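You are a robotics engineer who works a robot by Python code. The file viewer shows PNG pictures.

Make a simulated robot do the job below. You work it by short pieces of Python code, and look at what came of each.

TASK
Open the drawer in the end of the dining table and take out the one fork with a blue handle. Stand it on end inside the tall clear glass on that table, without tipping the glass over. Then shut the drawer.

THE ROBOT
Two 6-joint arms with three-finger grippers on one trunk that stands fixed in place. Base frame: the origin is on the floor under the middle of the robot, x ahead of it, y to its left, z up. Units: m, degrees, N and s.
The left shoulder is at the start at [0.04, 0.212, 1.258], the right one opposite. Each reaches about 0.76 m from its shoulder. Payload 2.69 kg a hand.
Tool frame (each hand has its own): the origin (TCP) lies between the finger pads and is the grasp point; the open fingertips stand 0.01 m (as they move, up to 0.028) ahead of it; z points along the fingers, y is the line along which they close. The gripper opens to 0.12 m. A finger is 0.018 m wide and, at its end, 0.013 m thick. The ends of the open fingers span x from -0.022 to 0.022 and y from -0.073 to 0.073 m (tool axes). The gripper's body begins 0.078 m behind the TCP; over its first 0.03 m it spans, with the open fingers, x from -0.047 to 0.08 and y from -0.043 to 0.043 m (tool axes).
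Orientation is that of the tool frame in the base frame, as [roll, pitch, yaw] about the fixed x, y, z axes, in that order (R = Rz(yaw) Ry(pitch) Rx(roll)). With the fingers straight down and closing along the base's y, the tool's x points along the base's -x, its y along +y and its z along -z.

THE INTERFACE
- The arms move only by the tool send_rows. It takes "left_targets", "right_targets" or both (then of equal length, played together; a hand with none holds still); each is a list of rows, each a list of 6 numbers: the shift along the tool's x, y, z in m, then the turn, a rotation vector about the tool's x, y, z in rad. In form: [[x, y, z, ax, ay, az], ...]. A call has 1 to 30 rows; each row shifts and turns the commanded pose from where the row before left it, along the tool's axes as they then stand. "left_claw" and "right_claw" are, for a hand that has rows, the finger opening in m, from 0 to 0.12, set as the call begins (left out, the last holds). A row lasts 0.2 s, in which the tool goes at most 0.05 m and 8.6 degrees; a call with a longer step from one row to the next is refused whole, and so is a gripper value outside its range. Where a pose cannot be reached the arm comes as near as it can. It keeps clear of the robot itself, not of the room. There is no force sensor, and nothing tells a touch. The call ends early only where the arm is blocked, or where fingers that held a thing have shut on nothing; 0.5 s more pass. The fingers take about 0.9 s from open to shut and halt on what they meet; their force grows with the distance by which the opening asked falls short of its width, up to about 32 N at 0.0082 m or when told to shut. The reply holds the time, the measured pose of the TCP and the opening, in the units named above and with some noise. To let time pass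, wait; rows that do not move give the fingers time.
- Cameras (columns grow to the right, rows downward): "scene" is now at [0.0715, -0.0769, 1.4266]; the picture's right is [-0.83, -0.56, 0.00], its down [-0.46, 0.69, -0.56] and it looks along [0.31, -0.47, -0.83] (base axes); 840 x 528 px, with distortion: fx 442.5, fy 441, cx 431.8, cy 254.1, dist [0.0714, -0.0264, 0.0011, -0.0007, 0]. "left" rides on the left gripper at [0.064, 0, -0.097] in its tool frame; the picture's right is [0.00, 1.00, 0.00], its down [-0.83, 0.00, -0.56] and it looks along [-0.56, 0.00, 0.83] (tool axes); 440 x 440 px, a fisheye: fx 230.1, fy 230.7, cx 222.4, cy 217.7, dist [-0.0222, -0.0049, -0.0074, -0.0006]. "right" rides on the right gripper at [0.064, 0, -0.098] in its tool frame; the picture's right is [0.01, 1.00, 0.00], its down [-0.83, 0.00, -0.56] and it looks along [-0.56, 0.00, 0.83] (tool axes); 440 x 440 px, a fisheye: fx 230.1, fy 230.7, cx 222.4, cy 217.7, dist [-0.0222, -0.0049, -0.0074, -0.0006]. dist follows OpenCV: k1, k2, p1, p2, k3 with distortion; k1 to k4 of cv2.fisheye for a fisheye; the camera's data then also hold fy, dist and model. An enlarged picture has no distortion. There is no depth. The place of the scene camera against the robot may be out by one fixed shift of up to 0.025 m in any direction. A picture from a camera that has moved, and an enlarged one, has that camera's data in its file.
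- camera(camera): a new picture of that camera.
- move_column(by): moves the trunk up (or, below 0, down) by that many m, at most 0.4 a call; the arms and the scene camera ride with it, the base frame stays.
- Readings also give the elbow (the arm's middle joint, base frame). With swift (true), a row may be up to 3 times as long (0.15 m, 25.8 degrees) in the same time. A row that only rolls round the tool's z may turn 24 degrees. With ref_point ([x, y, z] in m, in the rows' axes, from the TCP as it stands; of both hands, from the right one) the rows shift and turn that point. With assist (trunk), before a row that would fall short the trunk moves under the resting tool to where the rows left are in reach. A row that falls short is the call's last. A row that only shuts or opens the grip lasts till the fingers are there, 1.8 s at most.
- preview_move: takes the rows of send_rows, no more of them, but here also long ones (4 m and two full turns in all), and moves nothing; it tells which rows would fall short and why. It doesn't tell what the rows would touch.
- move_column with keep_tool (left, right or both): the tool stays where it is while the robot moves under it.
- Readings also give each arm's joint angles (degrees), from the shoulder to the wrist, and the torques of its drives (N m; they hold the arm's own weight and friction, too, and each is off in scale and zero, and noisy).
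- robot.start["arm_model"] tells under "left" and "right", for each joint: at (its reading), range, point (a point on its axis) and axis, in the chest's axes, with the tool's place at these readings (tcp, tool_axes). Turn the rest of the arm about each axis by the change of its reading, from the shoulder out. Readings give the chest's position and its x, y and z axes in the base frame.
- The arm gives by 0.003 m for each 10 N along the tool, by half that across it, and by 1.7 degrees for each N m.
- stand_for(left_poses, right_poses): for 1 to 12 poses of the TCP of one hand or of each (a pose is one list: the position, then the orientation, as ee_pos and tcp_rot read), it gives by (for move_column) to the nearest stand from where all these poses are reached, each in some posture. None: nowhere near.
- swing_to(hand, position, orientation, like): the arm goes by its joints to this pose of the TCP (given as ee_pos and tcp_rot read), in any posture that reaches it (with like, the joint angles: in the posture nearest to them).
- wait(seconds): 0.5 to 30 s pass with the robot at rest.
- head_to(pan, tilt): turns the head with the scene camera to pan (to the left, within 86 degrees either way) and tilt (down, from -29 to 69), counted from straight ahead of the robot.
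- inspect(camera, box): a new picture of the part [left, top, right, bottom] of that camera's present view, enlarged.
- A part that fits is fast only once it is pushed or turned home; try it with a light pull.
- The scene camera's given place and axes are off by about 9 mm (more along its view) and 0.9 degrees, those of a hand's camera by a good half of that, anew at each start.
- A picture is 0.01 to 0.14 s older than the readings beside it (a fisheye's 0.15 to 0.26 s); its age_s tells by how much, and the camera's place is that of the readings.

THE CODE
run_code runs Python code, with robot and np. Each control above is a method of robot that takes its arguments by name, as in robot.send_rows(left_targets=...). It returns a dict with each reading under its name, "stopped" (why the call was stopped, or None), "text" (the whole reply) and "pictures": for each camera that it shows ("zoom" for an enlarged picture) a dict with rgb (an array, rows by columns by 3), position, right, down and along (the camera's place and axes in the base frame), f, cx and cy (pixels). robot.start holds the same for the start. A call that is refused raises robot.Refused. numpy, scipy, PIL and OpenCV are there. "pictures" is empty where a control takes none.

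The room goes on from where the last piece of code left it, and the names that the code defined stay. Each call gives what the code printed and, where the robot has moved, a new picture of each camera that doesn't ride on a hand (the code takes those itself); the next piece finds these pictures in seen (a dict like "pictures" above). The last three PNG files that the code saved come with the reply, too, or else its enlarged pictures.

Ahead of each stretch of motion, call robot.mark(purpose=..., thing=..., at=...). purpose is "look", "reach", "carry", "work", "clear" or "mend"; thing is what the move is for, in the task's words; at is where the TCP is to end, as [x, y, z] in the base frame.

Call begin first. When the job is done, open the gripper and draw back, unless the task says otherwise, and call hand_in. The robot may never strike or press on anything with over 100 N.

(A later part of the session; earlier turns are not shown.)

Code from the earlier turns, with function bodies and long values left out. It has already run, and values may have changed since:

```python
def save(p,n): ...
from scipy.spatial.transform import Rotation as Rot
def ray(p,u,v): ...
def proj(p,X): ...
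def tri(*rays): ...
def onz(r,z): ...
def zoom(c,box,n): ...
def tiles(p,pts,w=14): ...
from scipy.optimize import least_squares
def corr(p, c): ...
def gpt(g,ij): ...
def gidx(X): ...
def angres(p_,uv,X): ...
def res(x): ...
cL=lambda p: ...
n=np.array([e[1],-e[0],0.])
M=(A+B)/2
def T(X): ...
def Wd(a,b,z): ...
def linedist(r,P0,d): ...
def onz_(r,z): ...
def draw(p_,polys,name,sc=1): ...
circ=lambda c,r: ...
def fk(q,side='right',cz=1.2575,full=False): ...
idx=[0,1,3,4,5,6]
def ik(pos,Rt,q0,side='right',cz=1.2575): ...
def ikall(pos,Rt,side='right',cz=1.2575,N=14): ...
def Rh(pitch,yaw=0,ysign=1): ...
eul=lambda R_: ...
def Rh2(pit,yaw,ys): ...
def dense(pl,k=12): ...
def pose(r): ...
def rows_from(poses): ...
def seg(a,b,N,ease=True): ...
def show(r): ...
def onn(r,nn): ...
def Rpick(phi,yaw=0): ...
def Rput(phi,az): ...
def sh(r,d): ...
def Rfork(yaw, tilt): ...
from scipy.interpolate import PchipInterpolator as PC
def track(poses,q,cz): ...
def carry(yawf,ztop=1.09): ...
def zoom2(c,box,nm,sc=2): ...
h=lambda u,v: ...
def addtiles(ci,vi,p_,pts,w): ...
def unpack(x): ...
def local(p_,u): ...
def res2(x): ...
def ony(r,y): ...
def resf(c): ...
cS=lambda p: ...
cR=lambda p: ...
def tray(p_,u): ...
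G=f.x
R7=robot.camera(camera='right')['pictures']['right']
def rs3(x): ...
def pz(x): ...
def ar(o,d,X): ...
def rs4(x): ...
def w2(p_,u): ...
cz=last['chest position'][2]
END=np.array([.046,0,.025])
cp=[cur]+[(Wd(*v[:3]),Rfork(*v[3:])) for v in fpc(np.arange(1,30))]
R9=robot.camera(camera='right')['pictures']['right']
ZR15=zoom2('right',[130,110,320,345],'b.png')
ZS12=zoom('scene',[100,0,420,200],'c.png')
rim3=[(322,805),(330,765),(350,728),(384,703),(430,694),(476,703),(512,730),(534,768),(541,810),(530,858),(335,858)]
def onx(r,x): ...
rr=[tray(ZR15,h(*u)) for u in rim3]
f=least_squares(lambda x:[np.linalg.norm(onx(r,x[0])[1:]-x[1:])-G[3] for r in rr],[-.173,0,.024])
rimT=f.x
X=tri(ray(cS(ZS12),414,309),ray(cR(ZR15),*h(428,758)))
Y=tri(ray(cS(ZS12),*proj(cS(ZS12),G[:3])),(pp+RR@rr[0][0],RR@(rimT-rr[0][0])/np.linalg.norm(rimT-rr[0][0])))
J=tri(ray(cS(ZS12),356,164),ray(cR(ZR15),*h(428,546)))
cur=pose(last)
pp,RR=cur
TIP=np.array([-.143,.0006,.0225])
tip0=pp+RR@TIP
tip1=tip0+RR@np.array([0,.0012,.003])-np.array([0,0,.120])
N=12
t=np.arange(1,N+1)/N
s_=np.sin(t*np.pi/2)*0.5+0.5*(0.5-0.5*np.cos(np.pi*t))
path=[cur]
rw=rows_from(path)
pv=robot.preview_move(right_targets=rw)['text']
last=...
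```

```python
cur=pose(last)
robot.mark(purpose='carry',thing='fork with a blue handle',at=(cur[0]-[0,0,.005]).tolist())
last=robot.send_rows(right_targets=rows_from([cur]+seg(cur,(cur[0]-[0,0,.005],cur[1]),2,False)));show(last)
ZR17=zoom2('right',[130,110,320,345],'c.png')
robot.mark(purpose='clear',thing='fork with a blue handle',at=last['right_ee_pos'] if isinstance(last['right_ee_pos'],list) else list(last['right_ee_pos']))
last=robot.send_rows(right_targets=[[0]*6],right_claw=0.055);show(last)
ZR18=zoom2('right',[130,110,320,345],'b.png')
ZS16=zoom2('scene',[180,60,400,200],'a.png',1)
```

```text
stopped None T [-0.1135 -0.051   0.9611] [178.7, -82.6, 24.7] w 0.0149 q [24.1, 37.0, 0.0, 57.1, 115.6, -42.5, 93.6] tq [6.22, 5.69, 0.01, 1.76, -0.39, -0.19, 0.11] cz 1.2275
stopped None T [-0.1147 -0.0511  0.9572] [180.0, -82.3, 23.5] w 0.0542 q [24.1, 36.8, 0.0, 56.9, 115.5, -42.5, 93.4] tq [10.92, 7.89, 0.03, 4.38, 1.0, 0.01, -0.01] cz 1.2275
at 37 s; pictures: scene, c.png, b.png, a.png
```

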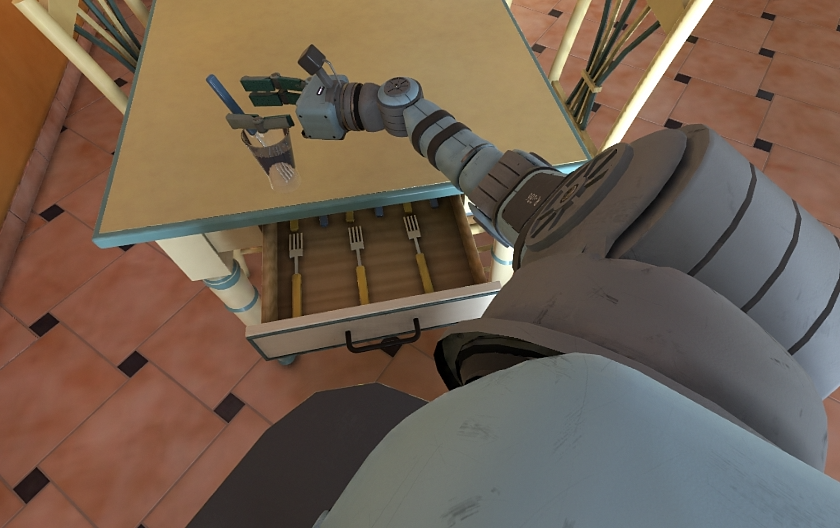

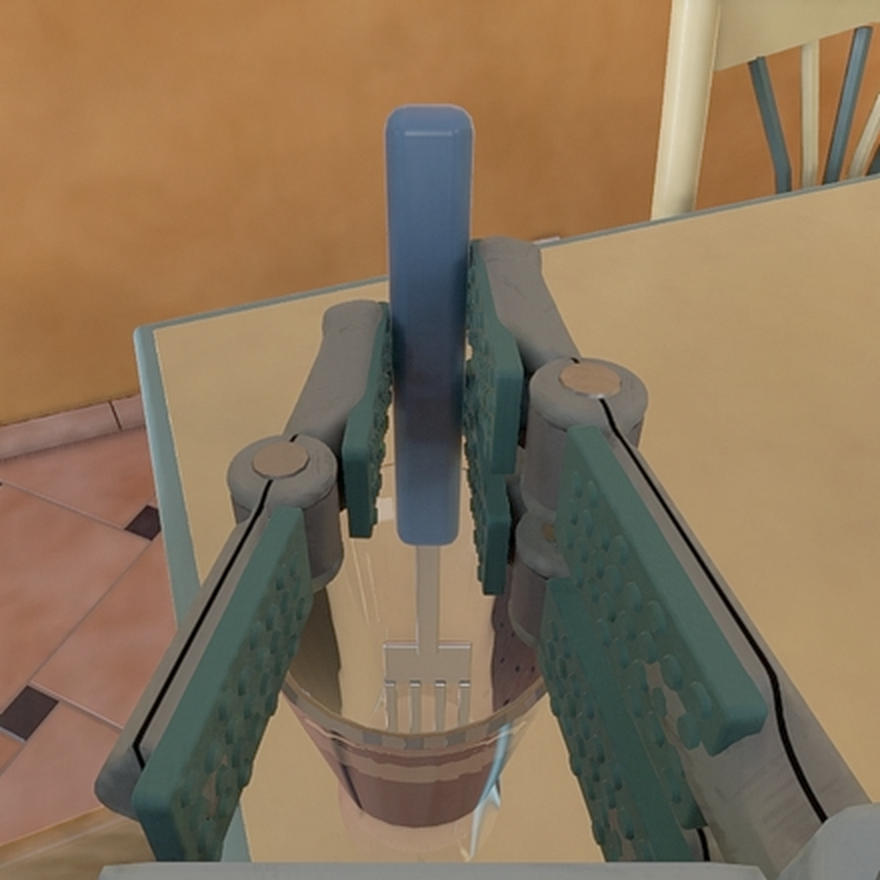

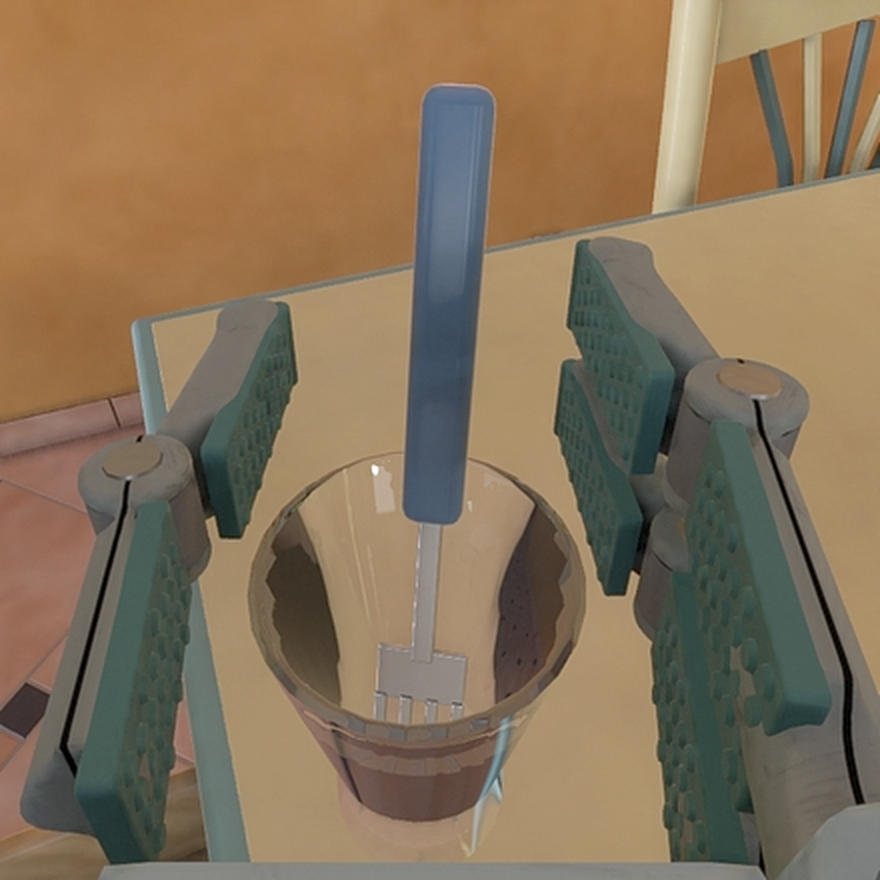

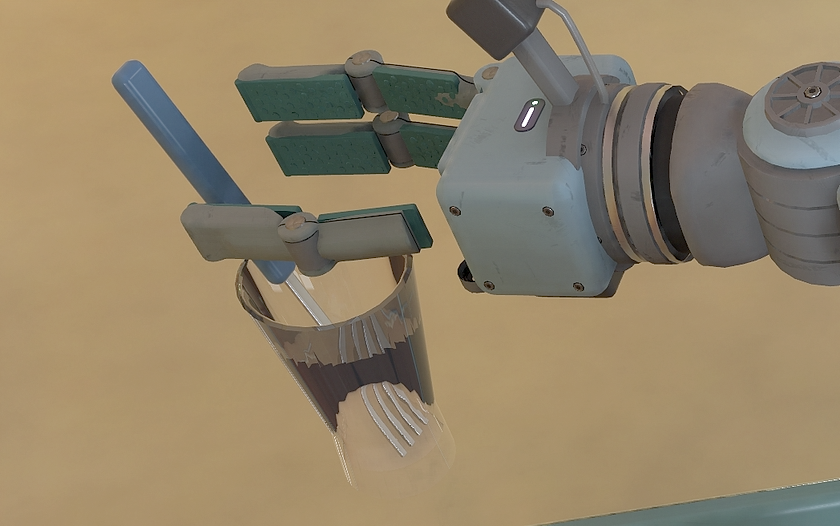

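```python
Et=tri(ray(cS(ZS16),127,67),ray(cR(ZR18),*h(460,88)));Jt=tri(ray(cS(ZS16),288,278),ray(cR(ZR18),*h(431,524)))
d=Et[0]-Jt[0];print(Et,Jt,np.linalg.norm(d),'lean',np.degrees(np.arccos(d[2]/np.linalg.norm(d))))
cur=pose(last);cz=last['chest position'][2];qc=np.array(last['right_joint angles'])
for pit,yaw in ((20,5),(15,10),(20,15),(25,0)):
    RP=Rh2(pit,yaw,1)
    ps=[(Wd(.115,nn,zz)-.028*RP[:,2],RP) for nn,zz in ((.245,.85),(.245,.78),(.24,.715),(.15,.715),(.05,.715),(-.028,.715))]
    tr=track(ps,[-40,0,0,110,60,30,60.],cz);print(pit,yaw);print(tr[:,[0,1,3,4,5,6,7]].round(0))
    print([robot.stand_for(right_poses=[list(p_)+list(eul(R_))])['by'] for p_,R_ in ps])
```

```text
(array([ 0.6315, -0.3761,  0.9944]), [0.003, 0.003]) (array([ 0.6028, -0.3846,  0.8992]), [0.0033, 0.0033]) 0.09979468923745385 lean 17.453901776678308
20 5
[[-56.  -4. 126.  94.  35.   8.   0.]
 [-49.  -3. 107.  79.  36.  28.   0.]
 [-39.  -1.  86.  66.  40.  46.   0.]
 [-30.   9.  84.  84.  37.  36.   0.]
 [-17.  19.  72.  94.  32.  34.   0.]
 [ -3.  23.  55.  88.  25.  44.   0.]]
[0.0, 0.0, -0.1, -0.1, -0.1, -0.1]
15 10
[[-57.   0. 120.  77.  34.  28.   0.]
 [-48.   0. 100.  62.  38.  47.   0.]
 [-38.   1.  78.  51.  45.  62.   0.]
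 [-29.  10.  76.  64.  39.  56.   0.]
 [-16.  19.  64.  69.  33.  59.   0.]
 [ -1.  23.  43.  55.  30.  76.   0.]]
[0.0, 0.0, -0.1, -0.1, -0.1, -0.1]
20 15
[[-61.   7. 125.  89.  32.  23.   0.]
 [-52.   5. 106.  70.  32.  44.   0.]
 [-42.   4.  85.  54.  36.  63.   0.]
 [-33.  15.  81.  69.  31.  56.   0.]
 [-20.  23.  69.  73.  25.  60.   0.]
 [ -5.  27.  50.  53.  21.  81.   0.]]
[0.0, 0.0, -0.1, -0.1, -0.1, -0.1]
25 0
[[-54.  -8. 131. 109.  39. -11.   0.]
 [-48.  -6. 113.  95.  38.   9.   0.]
 [-39.  -4.  93.  83.  40.  27.   0.]
 [-29.   8.  90. 103.  40.  17.   0.]
 [-16.  18.  79. 116.  36.  13.   0.]
 [ -3.  23.  62. 117.  29.  15.   0.]]
[0.0, 0.0, -0.1, 0.0, -0.1, -0.1]
at 37 s; pictures: scene
```

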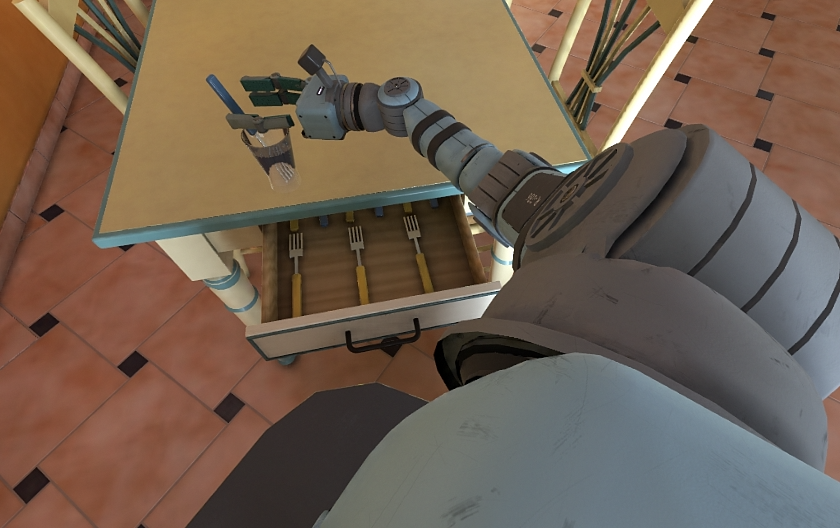

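```python
RP=Rput(18,-44.7+7)
def pp_(nn,zz,ee=.115): return (Wd(ee,nn,zz)-.028*RP[:,2],RP)
ret=(cur[0]-.075*cur[1][:,2],cur[1]); qr,er=ik(*ret,qc,cz=cz);print(qr,er)
ps=[pp_(.245,.83),pp_(.245,.77),pp_(.243,.708),pp_(.15,.708),pp_(.05,.708),pp_(-.024,.708)]
tr=track(ps,[-50,0,0,110,90,30,110.],cz);print(tr.round(0))
qs=tr[0,:7]
for s_ in np.linspace(0,1,11):
    p_,Rt,pts=fk(qr+(qs-qr)*s_,cz=cz,full=True);print(round(s_,1),T(p_),'dG',round(np.linalg.norm((p_+.028*Rt[:,2])[:2]-G[:2]),3),'blk',T(p_+Rt@[-.085,0,-.11]),'wrist',T(pts[5]))
for k in (0,2,3,5): print(robot.preview_move(right_targets=rows_from([cur,ps[k]]))['text'])
```

```text
[  6.2082  48.993    0.      71.6279 133.9718 -37.1022  90.4031] 6.3453779601362626e-09
[[-54.  -2.   0. 119.  83.  35. 109.   0.]
 [-47.  -2.   0. 102.  70.  37. 126.   0.]
 [-38.  -1.   0.  80.  58.  43. 142.   0.]
 [-29.   9.   0.  78.  74.  38. 134.   0.]
 [-16.  18.   0.  66.  82.  32. 134.   0.]
 [ -2.  22.   0.  48.  71.  27. 148.   0.]]
0.0 [-0.0457 -0.0235  0.9672] dG 0.048 blk [0.0661 0.0211 0.8978] wrist [0.1572 0.0574 0.9967]
0.1 [-0.0533  0.0072  0.9141] dG 0.059 blk [0.0587 0.0615 0.8521] wrist [0.1437 0.0964 0.9569]
0.2 [-0.0549  0.0412  0.87  ] dG 0.087 blk [0.0553 0.1052 0.8144] wrist [0.1347 0.1401 0.9234]
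0.3 [-0.051   0.0766  0.8354] dG 0.12 blk [0.0554 0.1505 0.785 ] wrist [0.1295 0.1869 0.8972]
0.4 [-0.0419  0.1115  0.8104] dG 0.155 blk [0.0585 0.1957 0.7641] wrist [0.1274 0.235  0.8786]
0.5 [-0.0277  0.1447  0.7948] dG 0.19 blk [0.0644 0.2393 0.7514] wrist [0.1277 0.283  0.8676]
0.6 [-0.0083  0.1752  0.7879] dG 0.224 blk [0.073  0.2801 0.7466] wrist [0.1297 0.3294 0.8639]
0.7 [0.0163 0.2027 0.7893] dG 0.259 blk [0.0842 0.317  0.7488] wrist [0.1327 0.373  0.8668]
0.8 [0.0459 0.2274 0.7984] dG 0.295 blk [0.0982 0.3496 0.7575] wrist [0.1364 0.413  0.8756]
0.9 [0.0802 0.25   0.8149] dG 0.333 blk [0.1148 0.3776 0.772 ] wrist [0.1402 0.4486 0.8892]
1.0 [0.1183 0.2714 0.8387] dG 0.375 blk [0.1343 0.4013 0.7918] wrist [0.144  0.4795 0.9067]
right hand would fall short: row 1 (row 1: joint 6 at its end (1 is at the shoulder); short by 0.3 m and 45.0 degrees; another posture of the arm reaches the last pose; with assist the robot looks for a place from which the rows are in reach)
every row is in reach
right hand would fall short: row 1 (row 1: joint 4 at its end (1 is at the shoulder); short by 0.255 m and 39.0 degrees; another posture of the arm reaches the last pose; with assist the robot looks for a place from which the rows are in reach)
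right hand would fall short: row 1 (row 1: joint 4 at its end (1 is at the shoulder); short by 0.18 m and 33.0 degrees; another posture of the arm reaches the last pose; with assist the robot looks for a place from which the rows are in reach)
at 37 s; pictures: scene
```

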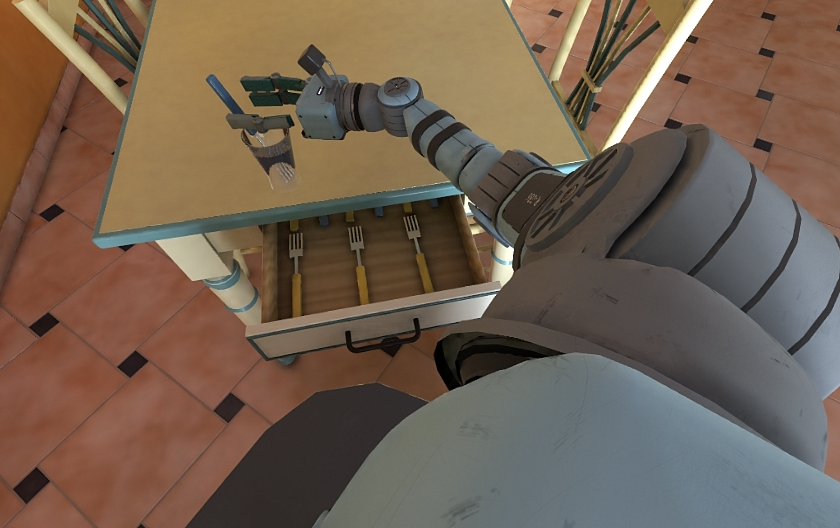

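```python
def ikw(w,q):
    f=least_squares(lambda x:fk([x[0],x[1],0,x[2],0,0,0],cz=cz,full=True)[2][5]-w,[q[0],q[1],q[3]],x_scale=30);return f.x
qc2,_=ik(*cur,qc,cz=cz)
wr=lambda q:T(fk(q,cz=cz,full=True)[2][5])
qA=tr[1,:7];qB=tr[2,:7]
Kw=np.array([[0,*wr(qc2),*qc2[4:]],[5,.175,.085,1.0,128,-33,96],[11,.20,.29,.965,100,-3,115],[17,.16,.455,.895,78,28,122],[20,*wr(qA),*qA[4:]],[24,*wr(qB),*qB[4:]]])
fw=PC(Kw[:,0],Kw[:,1:]);path=[cur];q=qc2
for i in range(1,25):
    v=fw(i);a=ikw(Wd(*v[:3]),q);q=np.array([a[0],a[1],0,a[2],*v[3:]]);p_,R_=fk(q,cz=cz);R_=Rot.from_matrix(R_).as_matrix();path.append((p_,R_))
    print(i,q.round(0),'tips',T(p_+.028*R_[:,2]).round(3),'dG',round(np.linalg.norm((p_+.028*R_[:,2])[:2]-G[:2]),3),'blk',T(p_+R_@[-.085,0,-.11]).round(2),'az',round(np.degrees(np.arctan2(R_[1,2],R_[0,2]))),'pit',round(-np.degrees(np.arcsin(R_[2,2]))),'roll',round(np.degrees(np.arcsin(R_[2,1]))))
rw=np.array(rows_from(path));print(np.degrees(np.linalg.norm(rw[:,3:],axis=1)).max(),np.linalg.norm(rw[:,:3],axis=1).max())
print(robot.preview_move(right_targets=rows_from(path+ps[3:]))['text'])
```

```text
1 [ 20.  40.   0.  60. 121. -42.  93.] tips [-0.117 -0.059  0.962] dG 0.01 blk [ 0.02 -0.    0.89] az 23 pit 7 roll 0
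2 [ 14.  44.   0.  65. 124. -40.  94.] tips [-0.096 -0.05   0.961] dG 0.021 blk [0.04 0.   0.9 ] az 23 pit 8 roll 1
3 [  8.  48.   0.  71. 126. -38.  94.] tips [-0.076 -0.035  0.952] dG 0.043 blk [0.07 0.02 0.89] az 24 pit 11 roll 2
4 [  1.  52.   0.  76. 128. -36.  95.] tips [-0.06  -0.015  0.938] dG 0.066 blk [0.09 0.04 0.89] az 25 pit 14 roll 3
5 [ -5.  55.   0.  81. 128. -33.  96.] tips [-0.048  0.007  0.923] dG 0.089 blk [0.1  0.05 0.89] az 26 pit 18 roll 3
6 [-13.  58.   0.  88. 126. -30.  98.] tips [-0.036  0.039  0.901] dG 0.119 blk [0.12 0.08 0.88] az 28 pit 23 roll 4
7 [-23.  62.   0.  96. 123. -25. 101.] tips [-0.022  0.086  0.872] dG 0.165 blk [0.14 0.12 0.87] az 31 pit 30 roll 5
8 [-33.  65.   0. 104. 117. -20. 105.] tips [-0.007  0.139  0.846] dG 0.218 blk [0.15 0.16 0.86] az 34 pit 35 roll 4
9 [-41.  65.   0. 111. 111. -14. 109.] tips [0.    0.187 0.832] dG 0.264 blk [0.16 0.21 0.85] az 37 pit 37 roll 3
10 [-46.  62.   0. 116. 105.  -8. 113.] tips [-0.003  0.221  0.832] dG 0.293 blk [0.16 0.24 0.84] az 35 pit 34 roll 2
11 [-49.  56.   0. 119. 100.  -3. 115.] tips [-0.008  0.236  0.841] dG 0.305 blk [0.15 0.27 0.84] az 31 pit 30 roll 1
12 [-51.  48.   0. 122.  96.   2. 117.] tips [-0.012  0.237  0.853] dG 0.305 blk [0.14 0.3  0.83] az 23 pit 25 roll 0
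13 [-51.  38.   0. 123.  92.   8. 118.] tips [-0.007  0.231  0.863] dG 0.302 blk [0.13 0.32 0.83] az 14 pit 19 roll -2
14 [-52.  27.   0. 123.  88.  13. 119.] tips [0.01  0.224 0.865] dG 0.301 blk [0.12 0.34 0.82] az 2 pit 16 roll -5
15 [-53.  18.   0. 122.  85.  19. 120.] tips [0.034 0.222 0.857] dG 0.31 blk [0.12 0.35 0.81] az -9 pit 15 roll -6
16 [-53.  10.   0. 119.  81.  24. 121.] tips [0.06  0.225 0.842] dG 0.326 blk [0.12 0.37 0.8 ] az -18 pit 16 roll -7
17 [-52.   5.   0. 116.  78.  28. 122.] tips [0.081 0.23  0.825] dG 0.343 blk [0.12 0.38 0.78] az -25 pit 16 roll -6
18 [-51.   2.   0. 111.  75.  32. 123.] tips [0.097 0.236 0.807] dG 0.357 blk [0.13 0.39 0.77] az -31 pit 17 roll -4
19 [-49.  -1.   0. 107.  73.  35. 124.] tips [0.109 0.242 0.787] dG 0.369 blk [0.13 0.4  0.75] az -35 pit 18 roll -2
20 [-47.  -2.   0. 102.  70.  37. 126.] tips [0.115 0.245 0.77 ] dG 0.375 blk [0.13 0.4  0.73] az -38 pit 18 roll 0
21 [-45.  -2.   0.  97.  67.  39. 128.] tips [0.118 0.244 0.755] dG 0.376 blk [0.14 0.4  0.72] az -38 pit 18 roll 2
22 [-43.  -2.   0.  92.  65.  41. 132.] tips [0.12  0.244 0.741] dG 0.376 blk [0.14 0.4  0.7 ] az -39 pit 18 roll 2
23 [-40.  -1.   0.  86.  61.  42. 137.] tips [0.118 0.243 0.725] dG 0.375 blk [0.14 0.4  0.69] az -39 pit 18 roll 1
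24 [-38.  -1.   0.  80.  58.  43. 142.] tips [0.115 0.243 0.708] dG 0.373 blk [0.13 0.4  0.67] az -38 pit 18 roll 0
12.506726294118389 0.05824638889002918
right hand would fall short: row 23, 24 (row 23: the arm would meet the robot's body; short by 0.016 m and 1.0 degrees; another posture of the arm reaches the last pose; with assist the robot looks for a place from which the rows are in reach)
at 37 s; pictures: scene
```

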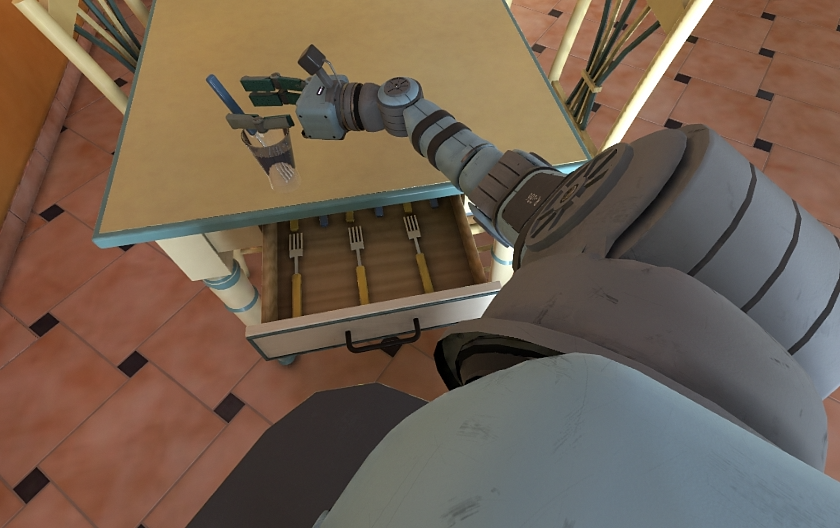

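```python
azP,pitP,eP=-44.7+13,20,.122
RP=Rput(pitP,azP)
def pp_(nn,zz,ee=eP): return (Wd(ee,nn,zz)-.028*RP[:,2],RP)
a=ikw(Wd(.19,.39,.96),[-50,30,0,120]);qx=np.array([a[0],a[1],0,a[2],90,0,120]);px,Rx=fk(qx,cz=cz)
def par(p_,R_): return [*T(p_+.028*R_[:,2]),np.degrees(np.arctan2(R_[1,2],R_[0,2])),-np.degrees(np.arcsin(R_[2,2]))]
print(qx,par(px,Rx))
Kc=np.array([[0,*par(*cur)],[4,*par(cur[0]-.07*cur[1][:,2],cur[1])],[14.5,*par(px,Rx)],[21,eP-.008,.238,.80,azP+4,pitP],[26,eP,.238,.708,azP,pitP]])
fc=PC(Kc[:,0],Kc[:,1:]);path=[cur]
for i in range(1,27):
    v=fc(i);R_=Rput(v[4],v[3]);path.append((Wd(*v[:3])-.028*R_[:,2],R_))
push=[pp_(nn,.708) for nn in (.2,.15,.1,.05,0,-.024)]
tr=track(path+push,qc,cz)
for i,((p_,R_),q) in enumerate(zip(path+push,tr)):
    print(i,q[[0,1,3,4,5,6,7]].round(0),'tips',T(p_+.028*R_[:,2]).round(3),'dG',round(np.linalg.norm((p_+.028*R_[:,2])[:2]-G[:2]),3),'blk',T(p_+R_@[-.085,0,-.11]).round(2))
rw=np.array(rows_from(path));print(np.degrees(np.linalg.norm(rw[:,3:],axis=1)).max(),np.linalg.norm(rw[:,:3],axis=1).max())
print(robot.preview_move(right_targets=rows_from(path+push[1::2]))['text'])
```

```text
[-56.3404  32.3686   0.     129.3893  90.       0.     120.    ] [np.float64(-0.0229), np.float64(0.295), np.float64(0.8741), np.float64(21.229752136777353), np.float64(20.241630418325805)]
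0 [ 24.  37.  56. 116. -43.  93.   0.] tips [-0.14  -0.061  0.953] dG 0.027 blk [-0.   -0.01  0.89]
1 [ 21.  40.  59. 119. -43.  94.   0.] tips [-0.121 -0.059  0.958] dG 0.011 blk [ 0.02 -0.    0.89]
2 [ 17.  43.  63. 123. -41.  93.   0.] tips [-0.103 -0.053  0.961] dG 0.014 blk [0.03 0.   0.9 ]
3 [ 12.  46.  67. 128. -40.  93.   0.] tips [-0.087 -0.045  0.962] dG 0.03 blk [0.05 0.01 0.9 ]
4 [  7.  48.  71. 132. -38.  91.   0.] tips [-0.076 -0.036  0.963] dG 0.043 blk [0.06 0.02 0.9 ]
5 [  2.  51.  77. 137. -34.  90.   0.] tips [-0.068 -0.019  0.961] dG 0.057 blk [0.07 0.04 0.9 ]
6 [ -7.  54.  86. 144. -27.  86.   0.] tips [-0.063  0.008  0.957] dG 0.079 blk [0.08 0.06 0.89]
7 [-17.  58.  96. 157. -18.  75.   0.] tips [-0.058  0.045  0.951] dG 0.111 blk [0.08 0.1  0.89]
8 [-25.  59. 105. 164. -11.  67.   9.] tips [-0.054  0.087  0.943] dG 0.15 blk [0.09 0.14 0.89]
9 [-31.  57. 114. 164.  -3.  64.  17.] tips [-0.051  0.131  0.934] dG 0.192 blk [0.09 0.19 0.88]
10 [-43.  59. 122.  86.  10. 139.   0.] tips [-0.047  0.176  0.923] dG 0.236 blk [0.1  0.24 0.88]
11 [-48.  52. 128. 107.   8. 110.   0.] tips [-0.044  0.217  0.912] dG 0.276 blk [0.1  0.28 0.87]
12 [-51.  44. 131. 129.   6.  80.   0.] tips [-0.039  0.252  0.901] dG 0.311 blk [0.11 0.31 0.86]
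13 [-54.  37. 132. 154.   4.  48.   0.] tips [-0.034  0.278  0.89 ] dG 0.338 blk [0.11 0.34 0.86]
14 [-56.  33. 130. 164.   1.  35.   1.] tips [-0.027  0.293  0.879] dG 0.354 blk [0.12 0.36 0.85]
15 [-56.  31. 128. 164.  -0.  34.   3.] tips [-0.017  0.294  0.869] dG 0.358 blk [0.13 0.36 0.84]
16 [-59.  29. 126.  51.   6. 146.   0.] tips [0.002 0.287 0.859] dG 0.357 blk [0.14 0.37 0.83]
17 [-60.  24. 124.  63.  12. 134.   0.] tips [0.029 0.276 0.849] dG 0.357 blk [0.15 0.38 0.82]
18 [-60.  19. 121.  71.  17. 127.   0.] tips [0.057 0.263 0.838] dG 0.358 blk [0.16 0.39 0.81]
19 [-59.  14. 119.  77.  23. 121.   0.] tips [0.084 0.251 0.826] dG 0.361 blk [0.16 0.39 0.79]
20 [-57.  10. 116.  80.  28. 119.   0.] tips [0.104 0.242 0.814] dG 0.366 blk [0.16 0.39 0.78]
21 [-54.   8. 112.  80.  30. 120.   0.] tips [0.114 0.238 0.8  ] dG 0.369 blk [0.16 0.39 0.77]
22 [-52.   7. 108.  76.  31. 124.   0.] tips [0.117 0.238 0.785] dG 0.37 blk [0.16 0.39 0.75]
23 [-50.   6. 103.  72.  32. 128.   0.] tips [0.119 0.238 0.768] dG 0.372 blk [0.16 0.39 0.74]
24 [-47.   5.  97.  67.  34. 134.   0.] tips [0.121 0.238 0.749] dG 0.373 blk [0.16 0.39 0.72]
25 [-44.   4.  91.  62.  35. 139.   0.] tips [0.122 0.238 0.729] dG 0.373 blk [0.16 0.39 0.7 ]
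26 [-41.   4.  83.  57.  37. 145.   0.] tips [0.122 0.238 0.708] dG 0.374 blk [0.16 0.39 0.68]
27 [-37.   8.  83.  65.  35. 141.   0.] tips [0.122 0.2   0.708] dG 0.345 blk [0.16 0.35 0.68]
28 [-32.  14.  80.  73.  32. 138.   0.] tips [0.122 0.15  0.708] dG 0.311 blk [0.16 0.3  0.68]
29 [-26.  18.  75.  77.  30. 138.   0.] tips [0.122 0.1   0.708] dG 0.282 blk [0.16 0.25 0.68]
30 [-19.  22.  68.  78.  26. 141.   0.] tips [0.122 0.05  0.708] dG 0.259 blk [0.16 0.2  0.68]
31 [-10.  25.  57.  70.  23. 150.   0.] tips [ 0.122 -0.     0.708] dG 0.244 blk [0.16 0.15 0.68]
32 [ -5.  26.  50.  61.  22. 159.   0.] tips [ 0.122 -0.024  0.708] dG 0.24 blk [0.16 0.13 0.68]
10.65581746364364 0.04551720293184555
right hand would fall short: row 8, 9, 10, 11, 12, 13, 14, 15, 16, 17, 18, 19, 20, 21, 22, 23, 24, 25, 26, 27, 28, 29 (row 8: joint 4 at its end (1 is at the shoulder); short by 0.028 m and 1.0 degrees; another posture of the arm reaches the last pose; with assist the robot looks for a place from which the rows are in reach)
at 37 s; pictures: scene
```

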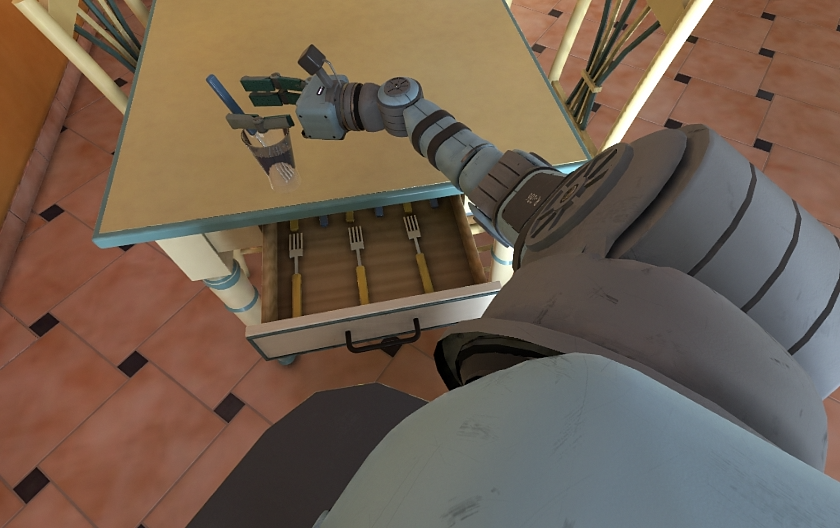

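```python
azP,pitP,eP=-44.7+11,21,.125
RP=Rput(pitP,azP)
def pp_(nn,zz,ee=eP): return (Wd(ee,nn,zz)-.028*RP[:,2],RP)
qA,_=ik(*pp_(.24,.78),[-50,5,0,105,72,33,125.],cz=cz);qB,_=ik(*pp_(.239,.706),qA,cz=cz)
Kw=np.array([[0,*wr(qc2),*qc2[4:]],[5,.175,.085,1.015,129,-31,95],[13,.20,.28,1.0,108,8,104],[21,.175,.44,.93,85,29,115],[25,*wr(qA),*qA[4:]],[29,*wr(qB),*qB[4:]]])
fw=PC(Kw[:,0],Kw[:,1:]);path=[cur];q=qc2
for i in range(1,30):
    v=fw(i);a=ikw(Wd(*v[:3]),q);q=np.array([a[0],a[1],0,a[2],*v[3:]]);p_,R_=fk(q,cz=cz);R_=Rot.from_matrix(R_).as_matrix();path.append((p_,R_))
    print(i,q.round(0),'tips',T(p_+.028*R_[:,2]).round(3),'dG',round(np.linalg.norm((p_+.028*R_[:,2])[:2]-G[:2]),3),'blk',T(p_+R_@[-.085,0,-.11]).round(2),'az',round(np.degrees(np.arctan2(R_[1,2],R_[0,2]))),'pit',round(-np.degrees(np.arcsin(R_[2,2]))),'roll',round(np.degrees(np.arcsin(R_[2,1]))))
rw=np.array(rows_from(path));print(np.degrees(np.linalg.norm(rw[:,3:],axis=1)).max(),np.linalg.norm(rw[:,:3],axis=1).max())
print(robot.preview_move(right_targets=rows_from(path+[pp_(-.024,.706)]))['text'])
```

```text
1 [ 19.  41.   0.  63. 120. -41.  93.] tips [-0.118 -0.054  0.964] dG 0.004 blk [ 0.02 -0.    0.9 ] az 24 pit 7 roll 1
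2 [ 13.  45.   0.  69. 124. -39.  94.] tips [-0.096 -0.043  0.967] dG 0.021 blk [0.04 0.01 0.9 ] az 24 pit 8 roll 3
3 [  6.  50.   0.  74. 127. -37.  94.] tips [-0.077 -0.029  0.963] dG 0.045 blk [0.07 0.02 0.91] az 25 pit 11 roll 4
4 [ -0.  54.   0.  80. 128. -34.  94.] tips [-0.06  -0.012  0.952] dG 0.068 blk [0.09 0.03 0.9 ] az 25 pit 14 roll 5
5 [ -7.  58.   0.  84. 129. -31.  95.] tips [-0.048  0.006  0.938] dG 0.089 blk [0.1  0.05 0.9 ] az 26 pit 18 roll 7
6 [-13.  61.   0.  89. 128. -27.  96.] tips [-0.038  0.029  0.921] dG 0.111 blk [0.12 0.07 0.9 ] az 27 pit 22 roll 8
7 [-21.  65.   0.  95. 127. -23.  97.] tips [-0.025  0.058  0.9  ] dG 0.141 blk [0.13 0.09 0.89] az 28 pit 27 roll 10
8 [-30.  70.   0. 101. 124. -17.  98.] tips [-0.011  0.093  0.877] dG 0.177 blk [0.15 0.12 0.88] az 30 pit 33 roll 11
9 [-40.  75.   0. 107. 121. -12.  99.] tips [0.004 0.134 0.855] dG 0.22 blk [0.16 0.15 0.88] az 33 pit 39 roll 12
10 [-49.  81.   0. 113. 118.  -6. 100.] tips [0.019 0.181 0.835] dG 0.267 blk [0.18 0.18 0.87] az 38 pit 44 roll 11
11 [-58.  85.   0. 118. 114.  -1. 101.] tips [0.028 0.225 0.825] dG 0.31 blk [0.18 0.21 0.87] az 43 pit 47 roll 10
12 [-60.  82.   0. 122. 111.   4. 103.] tips [0.016 0.245 0.836] dG 0.323 blk [0.17 0.23 0.87] az 42 pit 42 roll 10
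13 [-59.  75.   0. 125. 108.   8. 104.] tips [-0.     0.25   0.856] dG 0.321 blk [0.16 0.25 0.87] az 37 pit 35 roll 11
14 [-58.  68.   0. 128. 105.  11. 105.] tips [-0.012  0.247  0.878] dG 0.315 blk [0.15 0.27 0.87] az 31 pit 28 roll 10
15 [-57.  58.   0. 130. 102.  15. 107.] tips [-0.017  0.24   0.898] dG 0.306 blk [0.14 0.29 0.87] az 23 pit 22 roll 8
16 [-56.  49.   0. 131.  99.  18. 108.] tips [-0.013  0.23   0.912] dG 0.298 blk [0.13 0.3  0.87] az 15 pit 16 roll 6
17 [-56.  39.   0. 131.  95.  20. 110.] tips [0.    0.22  0.918] dG 0.294 blk [0.12 0.31 0.87] az 6 pit 13 roll 3
18 [-56.  31.   0. 131.  92.  23. 111.] tips [0.019 0.215 0.916] dG 0.297 blk [0.12 0.33 0.86] az -2 pit 11 roll 0
19 [-56.  23.   0. 129.  89.  25. 112.] tips [0.04  0.213 0.905] dG 0.306 blk [0.13 0.34 0.85] az -10 pit 11 roll -2
20 [-56.  18.   0. 127.  87.  27. 114.] tips [0.061 0.215 0.89 ] dG 0.318 blk [0.13 0.35 0.84] az -16 pit 12 roll -3
21 [-56.  13.   0. 124.  85.  29. 115.] tips [0.078 0.219 0.873] dG 0.331 blk [0.14 0.36 0.82] az -21 pit 13 roll -3
22 [-56.  10.   0. 121.  84.  30. 116.] tips [0.093 0.224 0.852] dG 0.344 blk [0.14 0.37 0.81] az -25 pit 15 roll -3
23 [-55.   7.   0. 117.  83.  32. 117.] tips [0.106 0.231 0.828] dG 0.358 blk [0.15 0.38 0.79] az -29 pit 17 roll -2
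24 [-53.   5.   0. 113.  82.  33. 118.] tips [0.117 0.237 0.803] dG 0.37 blk [0.15 0.39 0.77] az -32 pit 20 roll -1
25 [-52.   4.   0. 108.  80.  34. 119.] tips [0.125 0.24  0.78 ] dG 0.377 blk [0.16 0.4  0.75] az -34 pit 21 roll 0
26 [-49.   4.   0. 103.  77.  35. 123.] tips [0.13  0.24  0.761] dG 0.38 blk [0.16 0.4  0.73] az -35 pit 21 roll 1
27 [-47.   4.   0.  97.  73.  36. 128.] tips [0.131 0.239 0.743] dG 0.381 blk [0.16 0.4  0.71] az -35 pit 21 roll 1
28 [-44.   3.   0.  91.  67.  36. 134.] tips [0.13  0.239 0.725] dG 0.379 blk [0.16 0.4  0.7 ] az -35 pit 21 roll 1
29 [-41.   3.   0.  84.  61.  37. 142.] tips [0.125 0.239 0.706] dG 0.376 blk [0.16 0.4  0.68] az -34 pit 21 roll 0
10.982912120803116 0.04963786537783744
every row is in reach
at 37 s; pictures: scene
```

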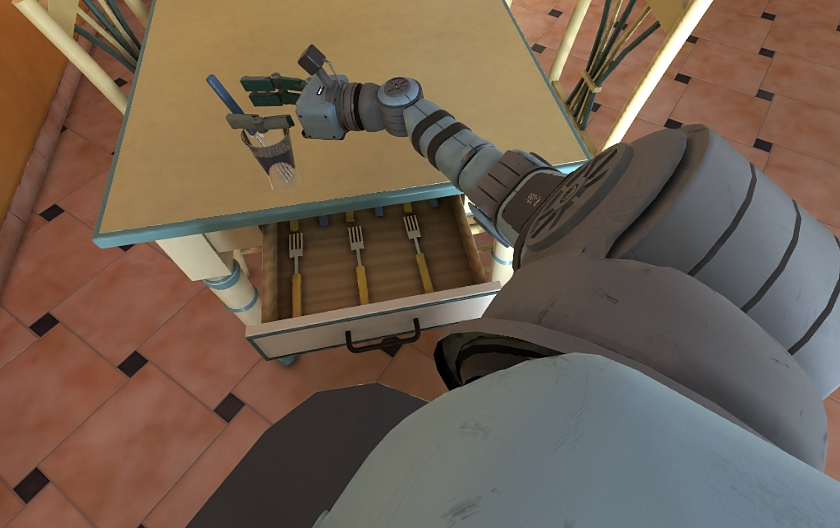

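```python
from scipy.interpolate import CubicSpline
N=26;kt=np.linspace(0,N,7)
def qpath(x):
    Kq=np.vstack([qc2[idx],x.reshape(5,6),qB[idx]]);Q=np.zeros((N+1,7));Q[:,idx]=CubicSpline(kt,Kq,bc_type='natural')(np.arange(N+1));return Q
sig=lambda u:1/(1+np.exp(-np.clip(u,-40,40)))
def cost(x):
    Q=qpath(x);F=[fk(q,cz=cz,full=True) for q in Q]
    tp=np.array([p_+.028*R_[:,2] for p_,R_,_ in F]);Rs=np.array([R_ for _,R_,_ in F]);w=np.array([pt[5] for _,_,pt in F])
    blk=np.array([p_+R_@[-.085,0,-.11] for p_,R_,_ in F])
    dG=np.linalg.norm(tp[:,:2]-G[:2],axis=1);nn=(tp-M)@n;nb=(blk-M)@n
    r=[np.diff(Q,axis=0).ravel()/8,np.diff(Q,2,axis=0).ravel()/2,np.diff(tp,axis=0).ravel()/.015,np.diff(tp,2,axis=0).ravel()/.006,np.diff(Rs,axis=0).ravel()/.08,np.diff(Rs,2,axis=0).ravel()/.03]
    r+=[np.maximum(0,.953-tp[:,2])*sig((.095-dG)/.008)/.001,np.maximum(0,np.minimum(.835-tp[:,2],.238-nn))/.001,np.maximum(0,np.minimum(.84-blk[:,2],.27-nb))/.002]
    r+=[np.maximum(0,3-Q[:,1]),np.maximum(0,Q[:,4]-150),np.maximum(0,-60-Q[:,0]),np.maximum(0,Q[:,1]-70),np.maximum(0,nn-.255)/.002]
    return np.concatenate(r)
x0=[]
for t_ in kt[1:-1]:
    v=fw(t_*29/N);a=ikw(Wd(*v[:3]),[-30,40,0,100]);x0+=[*a,*v[3:]]
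o=least_squares(cost,x0,max_nfev=30);Q=qpath(o.x);path=[cur]
for i,q in enumerate(Q[1:]):
    p_,R_=fk(q,cz=cz);R_=Rot.from_matrix(R_).as_matrix();path.append((p_,R_))
    print(i+1,q.round(0),'tips',T(p_+.028*R_[:,2]).round(3),'dG',round(np.linalg.norm((p_+.028*R_[:,2])[:2]-G[:2]),3),'blk',T(p_+R_@[-.085,0,-.11]).round(2),'az',round(np.degrees(np.arctan2(R_[1,2],R_[0,2]))),'pit',round(-np.degrees(np.arcsin(R_[2,2]))),'roll',round(np.degrees(np.arcsin(R_[2,1]))))
rw=np.array(rows_from(path));print(np.degrees(np.linalg.norm(rw[:,3:],axis=1)).max(),np.linalg.norm(rw[:,:3],axis=1).max(),rw[:3])
print(robot.preview_move(right_targets=rows_from(path+[pp_(-.024,.706)]))['text'])
```

```text
1 [ 19.  37.   0.  64. 116. -38.  96.] tips [-0.138 -0.051  0.953] dG 0.021 blk [-0.    0.01  0.89] az 22 pit 7 roll 0
2 [ 14.  38.   0.  71. 115. -33.  99.] tips [-0.135 -0.038  0.954] dG 0.022 blk [-0.    0.02  0.89] az 21 pit 7 roll 0
3 [ 10.  38.   0.  77. 115. -28. 101.] tips [-0.132 -0.022  0.955] dG 0.031 blk [-0.    0.04  0.89] az 19 pit 6 roll 0
4 [  5.  39.   0.  84. 114. -23. 104.] tips [-0.128 -0.006  0.956] dG 0.045 blk [0.   0.06 0.88] az 18 pit 6 roll -1
5 [ -0.  39.   0.  90. 113. -17. 106.] tips [-0.123  0.011  0.956] dG 0.061 blk [0.   0.08 0.88] az 17 pit 5 roll -1
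6 [ -5.  40.   0.  95. 111. -12. 109.] tips [-0.116  0.028  0.955] dG 0.077 blk [0.01 0.1  0.88] az 15 pit 5 roll -1
7 [-10.  40.   0. 100. 109.  -7. 111.] tips [-0.108  0.045  0.953] dG 0.095 blk [0.01 0.12 0.88] az 14 pit 4 roll -1
8 [-15.  39.   0. 105. 107.  -3. 113.] tips [-0.098  0.062  0.949] dG 0.113 blk [0.02 0.14 0.87] az 12 pit 4 roll -2
9 [-19.  39.   0. 109. 104.   1. 114.] tips [-0.088  0.08   0.944] dG 0.132 blk [0.03 0.16 0.87] az 10 pit 4 roll -2
10 [-24.  37.   0. 112. 101.   5. 116.] tips [-0.077  0.097  0.937] dG 0.152 blk [0.04 0.19 0.86] az 8 pit 4 roll -3
11 [-28.  35.   0. 114.  98.   8. 117.] tips [-0.065  0.115  0.929] dG 0.172 blk [0.04 0.21 0.86] az 6 pit 4 roll -3
12 [-32.  33.   0. 116.  94.  11. 119.] tips [-0.052  0.132  0.92 ] dG 0.193 blk [0.05 0.23 0.85] az 4 pit 5 roll -4
13 [-36.  30.   0. 118.  90.  13. 120.] tips [-0.039  0.149  0.91 ] dG 0.213 blk [0.06 0.25 0.84] az 2 pit 6 roll -4
14 [-40.  27.   0. 119.  86.  14. 121.] tips [-0.025  0.166  0.899] dG 0.234 blk [0.07 0.28 0.83] az 0 pit 7 roll -4
15 [-43.  24.   0. 120.  83.  16. 123.] tips [-0.012  0.182  0.888] dG 0.255 blk [0.08 0.3  0.82] az -2 pit 8 roll -5
16 [-46.  20.   0. 120.  79.  17. 124.] tips [0.002 0.197 0.876] dG 0.274 blk [0.09 0.32 0.82] az -5 pit 10 roll -5
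17 [-48.  17.   0. 119.  75.  18. 126.] tips [0.016 0.21  0.863] dG 0.292 blk [0.1  0.34 0.81] az -8 pit 12 roll -5
18 [-50.  14.   0. 118.  72.  19. 127.] tips [0.029 0.222 0.85 ] dG 0.308 blk [0.11 0.35 0.8 ] az -10 pit 13 roll -4
19 [-51.  11.   0. 116.  69.  20. 129.] tips [0.043 0.231 0.835] dG 0.322 blk [0.12 0.37 0.79] az -13 pit 15 roll -4
20 [-52.   9.   0. 114.  66.  22. 131.] tips [0.055 0.238 0.819] dG 0.335 blk [0.13 0.38 0.78] az -16 pit 16 roll -4
21 [-52.   7.   0. 110.  65.  24. 133.] tips [0.068 0.243 0.802] dG 0.346 blk [0.13 0.39 0.76] az -19 pit 18 roll -3
22 [-50.   6.   0. 106.  63.  26. 135.] tips [0.08  0.246 0.783] dG 0.354 blk [0.14 0.39 0.75] az -21 pit 19 roll -3
23 [-49.   5.   0. 101.  62.  29. 136.] tips [0.091 0.246 0.763] dG 0.361 blk [0.14 0.4  0.73] az -24 pit 20 roll -2
24 [-46.   4.   0.  96.  62.  31. 138.] tips [0.103 0.244 0.744] dG 0.367 blk [0.15 0.4  0.71] az -28 pit 20 roll -1
25 [-44.   3.   0.  90.  61.  34. 140.] tips [0.114 0.242 0.724] dG 0.372 blk [0.15 0.4  0.69] az -31 pit 21 roll -1
26 [-41.   3.   0.  84.  61.  37. 142.] tips [0.125 0.239 0.706] dG 0.376 blk [0.16 0.4  0.68] az -34 pit 21 roll 0
3.121763134285779 0.024089108013582963 [[-0.0015 -0.0093 -0.0064 -0.0269  0.005  -0.0002]
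 [-0.0003 -0.0118 -0.0076 -0.0231  0.0095  0.0041]
 [-0.0001 -0.0134 -0.0091 -0.0211  0.0114  0.0075]]
every row is in reach
at 37 s; pictures: scene
```

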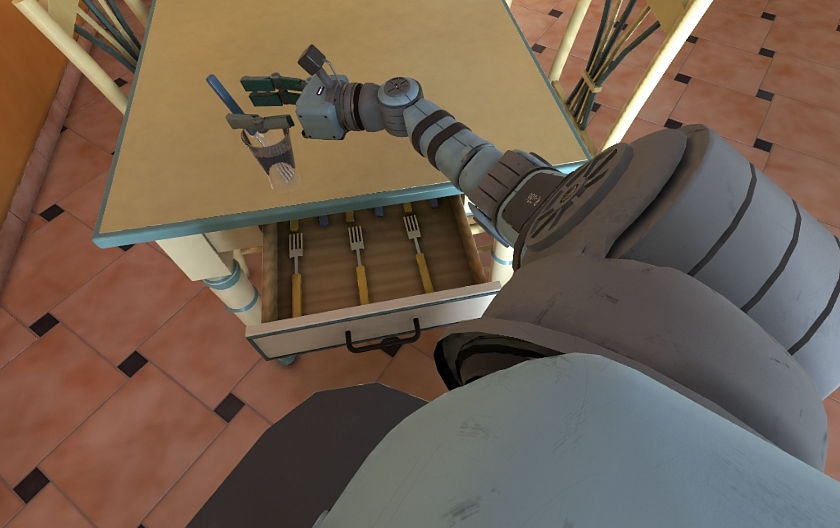

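```python
robot.mark(purpose='clear',thing='tall clear glass',at=path[19][0].tolist())
last=robot.send_rows(right_targets=rw[:19].tolist());show(last);print(T(path[19][0]))
R10=robot.camera(camera='right')['pictures']['right']
print('front outer edge from above',T(onz(ray(cR(R7),*h(440,36)),.77)))
fr=[Wd(-.185,.219,.77),Wd(.202,.219,.77)]
draw(cR(R10),[dense(fr,30),circ(G[:3],G[3])],'a.png',2)
ZS17=zoom2('scene',[180,60,400,200],'b.png',1)
```

```text
stopped None T [-0.0709  0.085   0.9479] [-152.4, -85.7, -16.8] w 0.0542 q [-16.8, 38.7, 0.0, 106.8, 95.4, -0.6, 123.3] tq [5.27, 6.73, -0.05, 4.64, 0.06, 0.63, -0.03] cz 1.2275
[0.0569 0.2538 0.8421]
front outer edge from above [0.0338 0.2197 0.77  ]
at 39 s; pictures: scene, a.png, b.png
```

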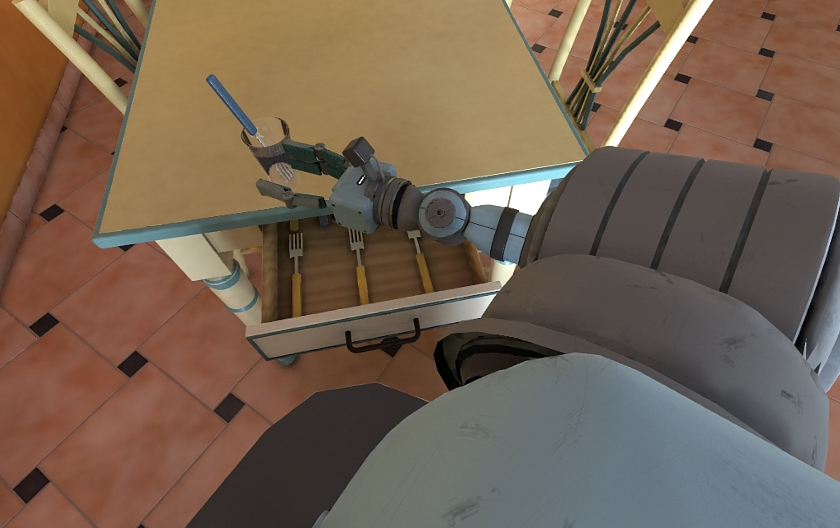

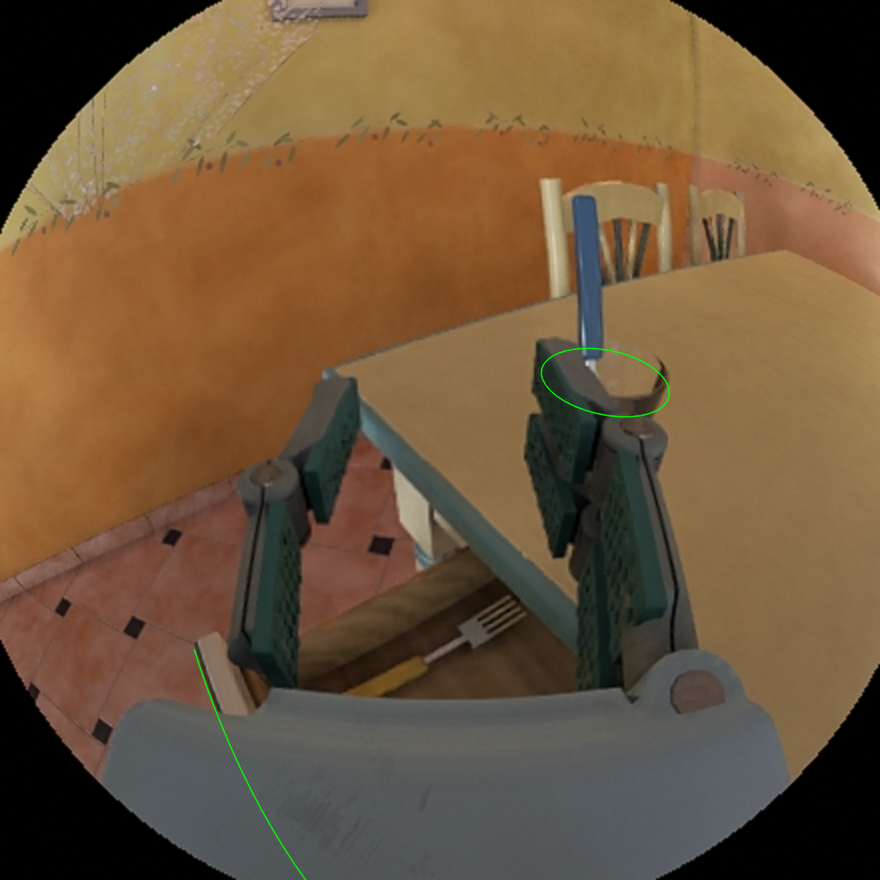

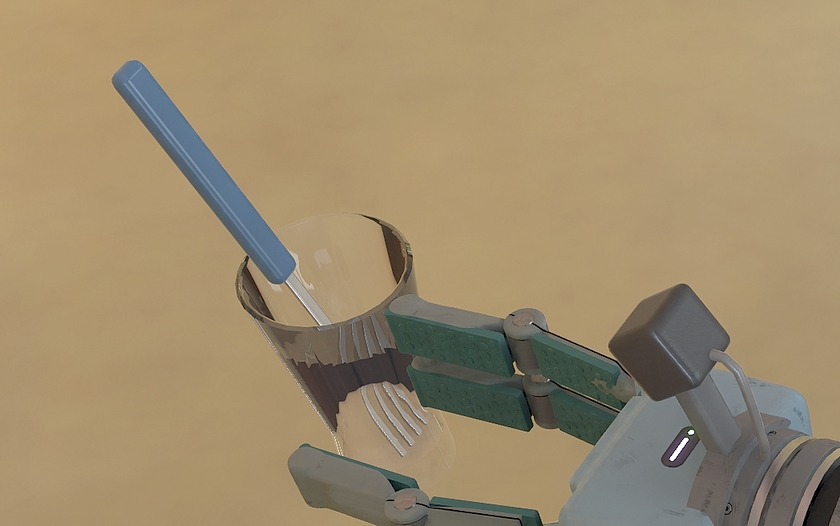

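```python
print(last['text'][:300]);print(last['text'][-300:])
cur=pose(last)
rest=[cur]+path[10:]
print(track(rest,np.array(last['right_joint angles']),cz)[:5].round(0))
print(robot.preview_move(right_targets=rows_from(rest+[pp_(-.024,.706)]))['text'])
```

```text
clock: 39.2
left_ee_pos: [0.5519, 0.2131, 1.0002]
left_tcp_rot: [179.9, 0.0, 180.0]
left_grip_width: 0.1197
left_joint angles: [68.6, 0.0, 0.0, 46.1, 0.0, -114.7, 0.0]
left_joint torques: [16.82, 1.5, 1.53, 4.67, -0.13, 0.0, -0.04]
left_elbow: [0.3245, 0.2103, 1.145]
right_ee_pos: [0.453, -0.3283, 0
sture; short by 0.01 m and 1.0 degrees)
right joints allow a turn about the tool's z of: [100.0, -360.0]
trunk travel left (down, up): [-0.355, 0.143]
chest position: [0.0013, -0.0007, 1.2275]
chest axes: [[1.0, 0.0, -0.0004], [0.0, 1.0, 0.0002], [0.0004, -0.0002, 1.0]]
head pan, tilt: [-56.3, 55.9]
[[-17.  39.   0. 106. 122.  -1.  96.   0.]
 [-24.  37.   0. 112. 101.   5. 116.   0.]
 [-28.  35.   0. 114.  98.   8. 117.   0.]
 [-32.  33.   0. 116.  94.  11. 119.   0.]
 [-36.  30.   0. 118.  90.  13. 120.   0.]]
every row is in reach
at 39 s; pictures: scene
```

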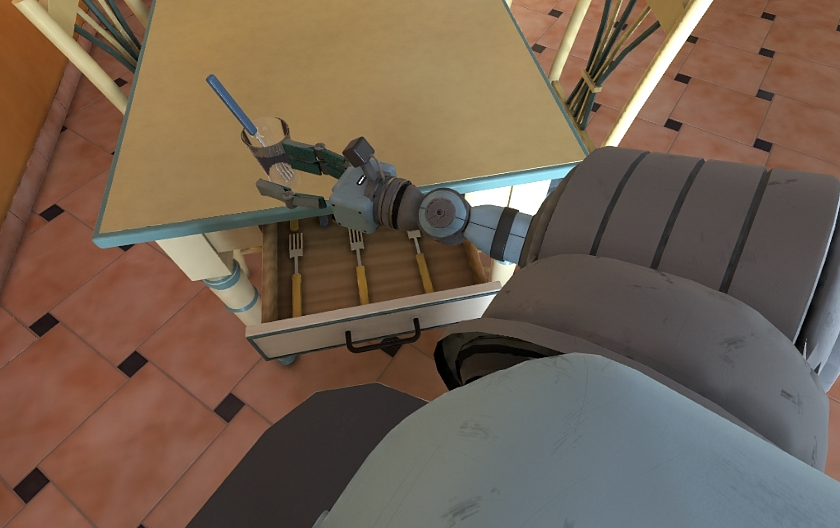

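```python
print([l for l in last['text'].split('\n') if 'short' in l])
robot.mark(purpose='reach',thing='drawer',at=path[-1][0].tolist())
last=robot.send_rows(right_targets=rows_from([pose(last)]+path[10:21]),right_claw=0.0);show(last);print(T(path[20][0]))
if np.linalg.norm(pose(last)[0]-path[20][0])<.015 and 'short' not in last['text']:
    last=robot.send_rows(right_targets=rows_from([pose(last)]+path[21:]));show(last);print(T(path[-1][0]))
print([l for l in last['text'].split('\n') if 'short' in l])
R11=robot.camera(camera='right')['pictures']['right']
draw(cR(R11),[dense(fr,30)],'a.png',2)
```

```text
["right hand out of reach, approached as far as the arm can: row 9 (row 9: the arm can't take that pose from this posture; short by 0.01 m and 1.0 degrees)"]
stopped None T [0.0679 0.2639 0.8284] [-167.1, -73.3, -28.9] w 0.0001 q [-52.3, 8.8, 0.0, 113.9, 65.8, 21.8, 131.6] tq [-3.28, 0.88, 0.06, 4.98, -0.43, 0.74, 0.03] cz 1.2275
[0.0684 0.2613 0.827 ]
stopped None T [0.1301 0.2625 0.7157] [179.4, -69.2, -32.9] w 0.0001 q [-40.8, 3.3, 0.0, 84.1, 61.1, 37.3, 141.5] tq [-3.12, 0.6, -0.07, 3.45, -0.6, 0.97, 0.07] cz 1.2275
[0.13   0.2647 0.716 ]
[]
at 43 s; pictures: scene, a.png
```

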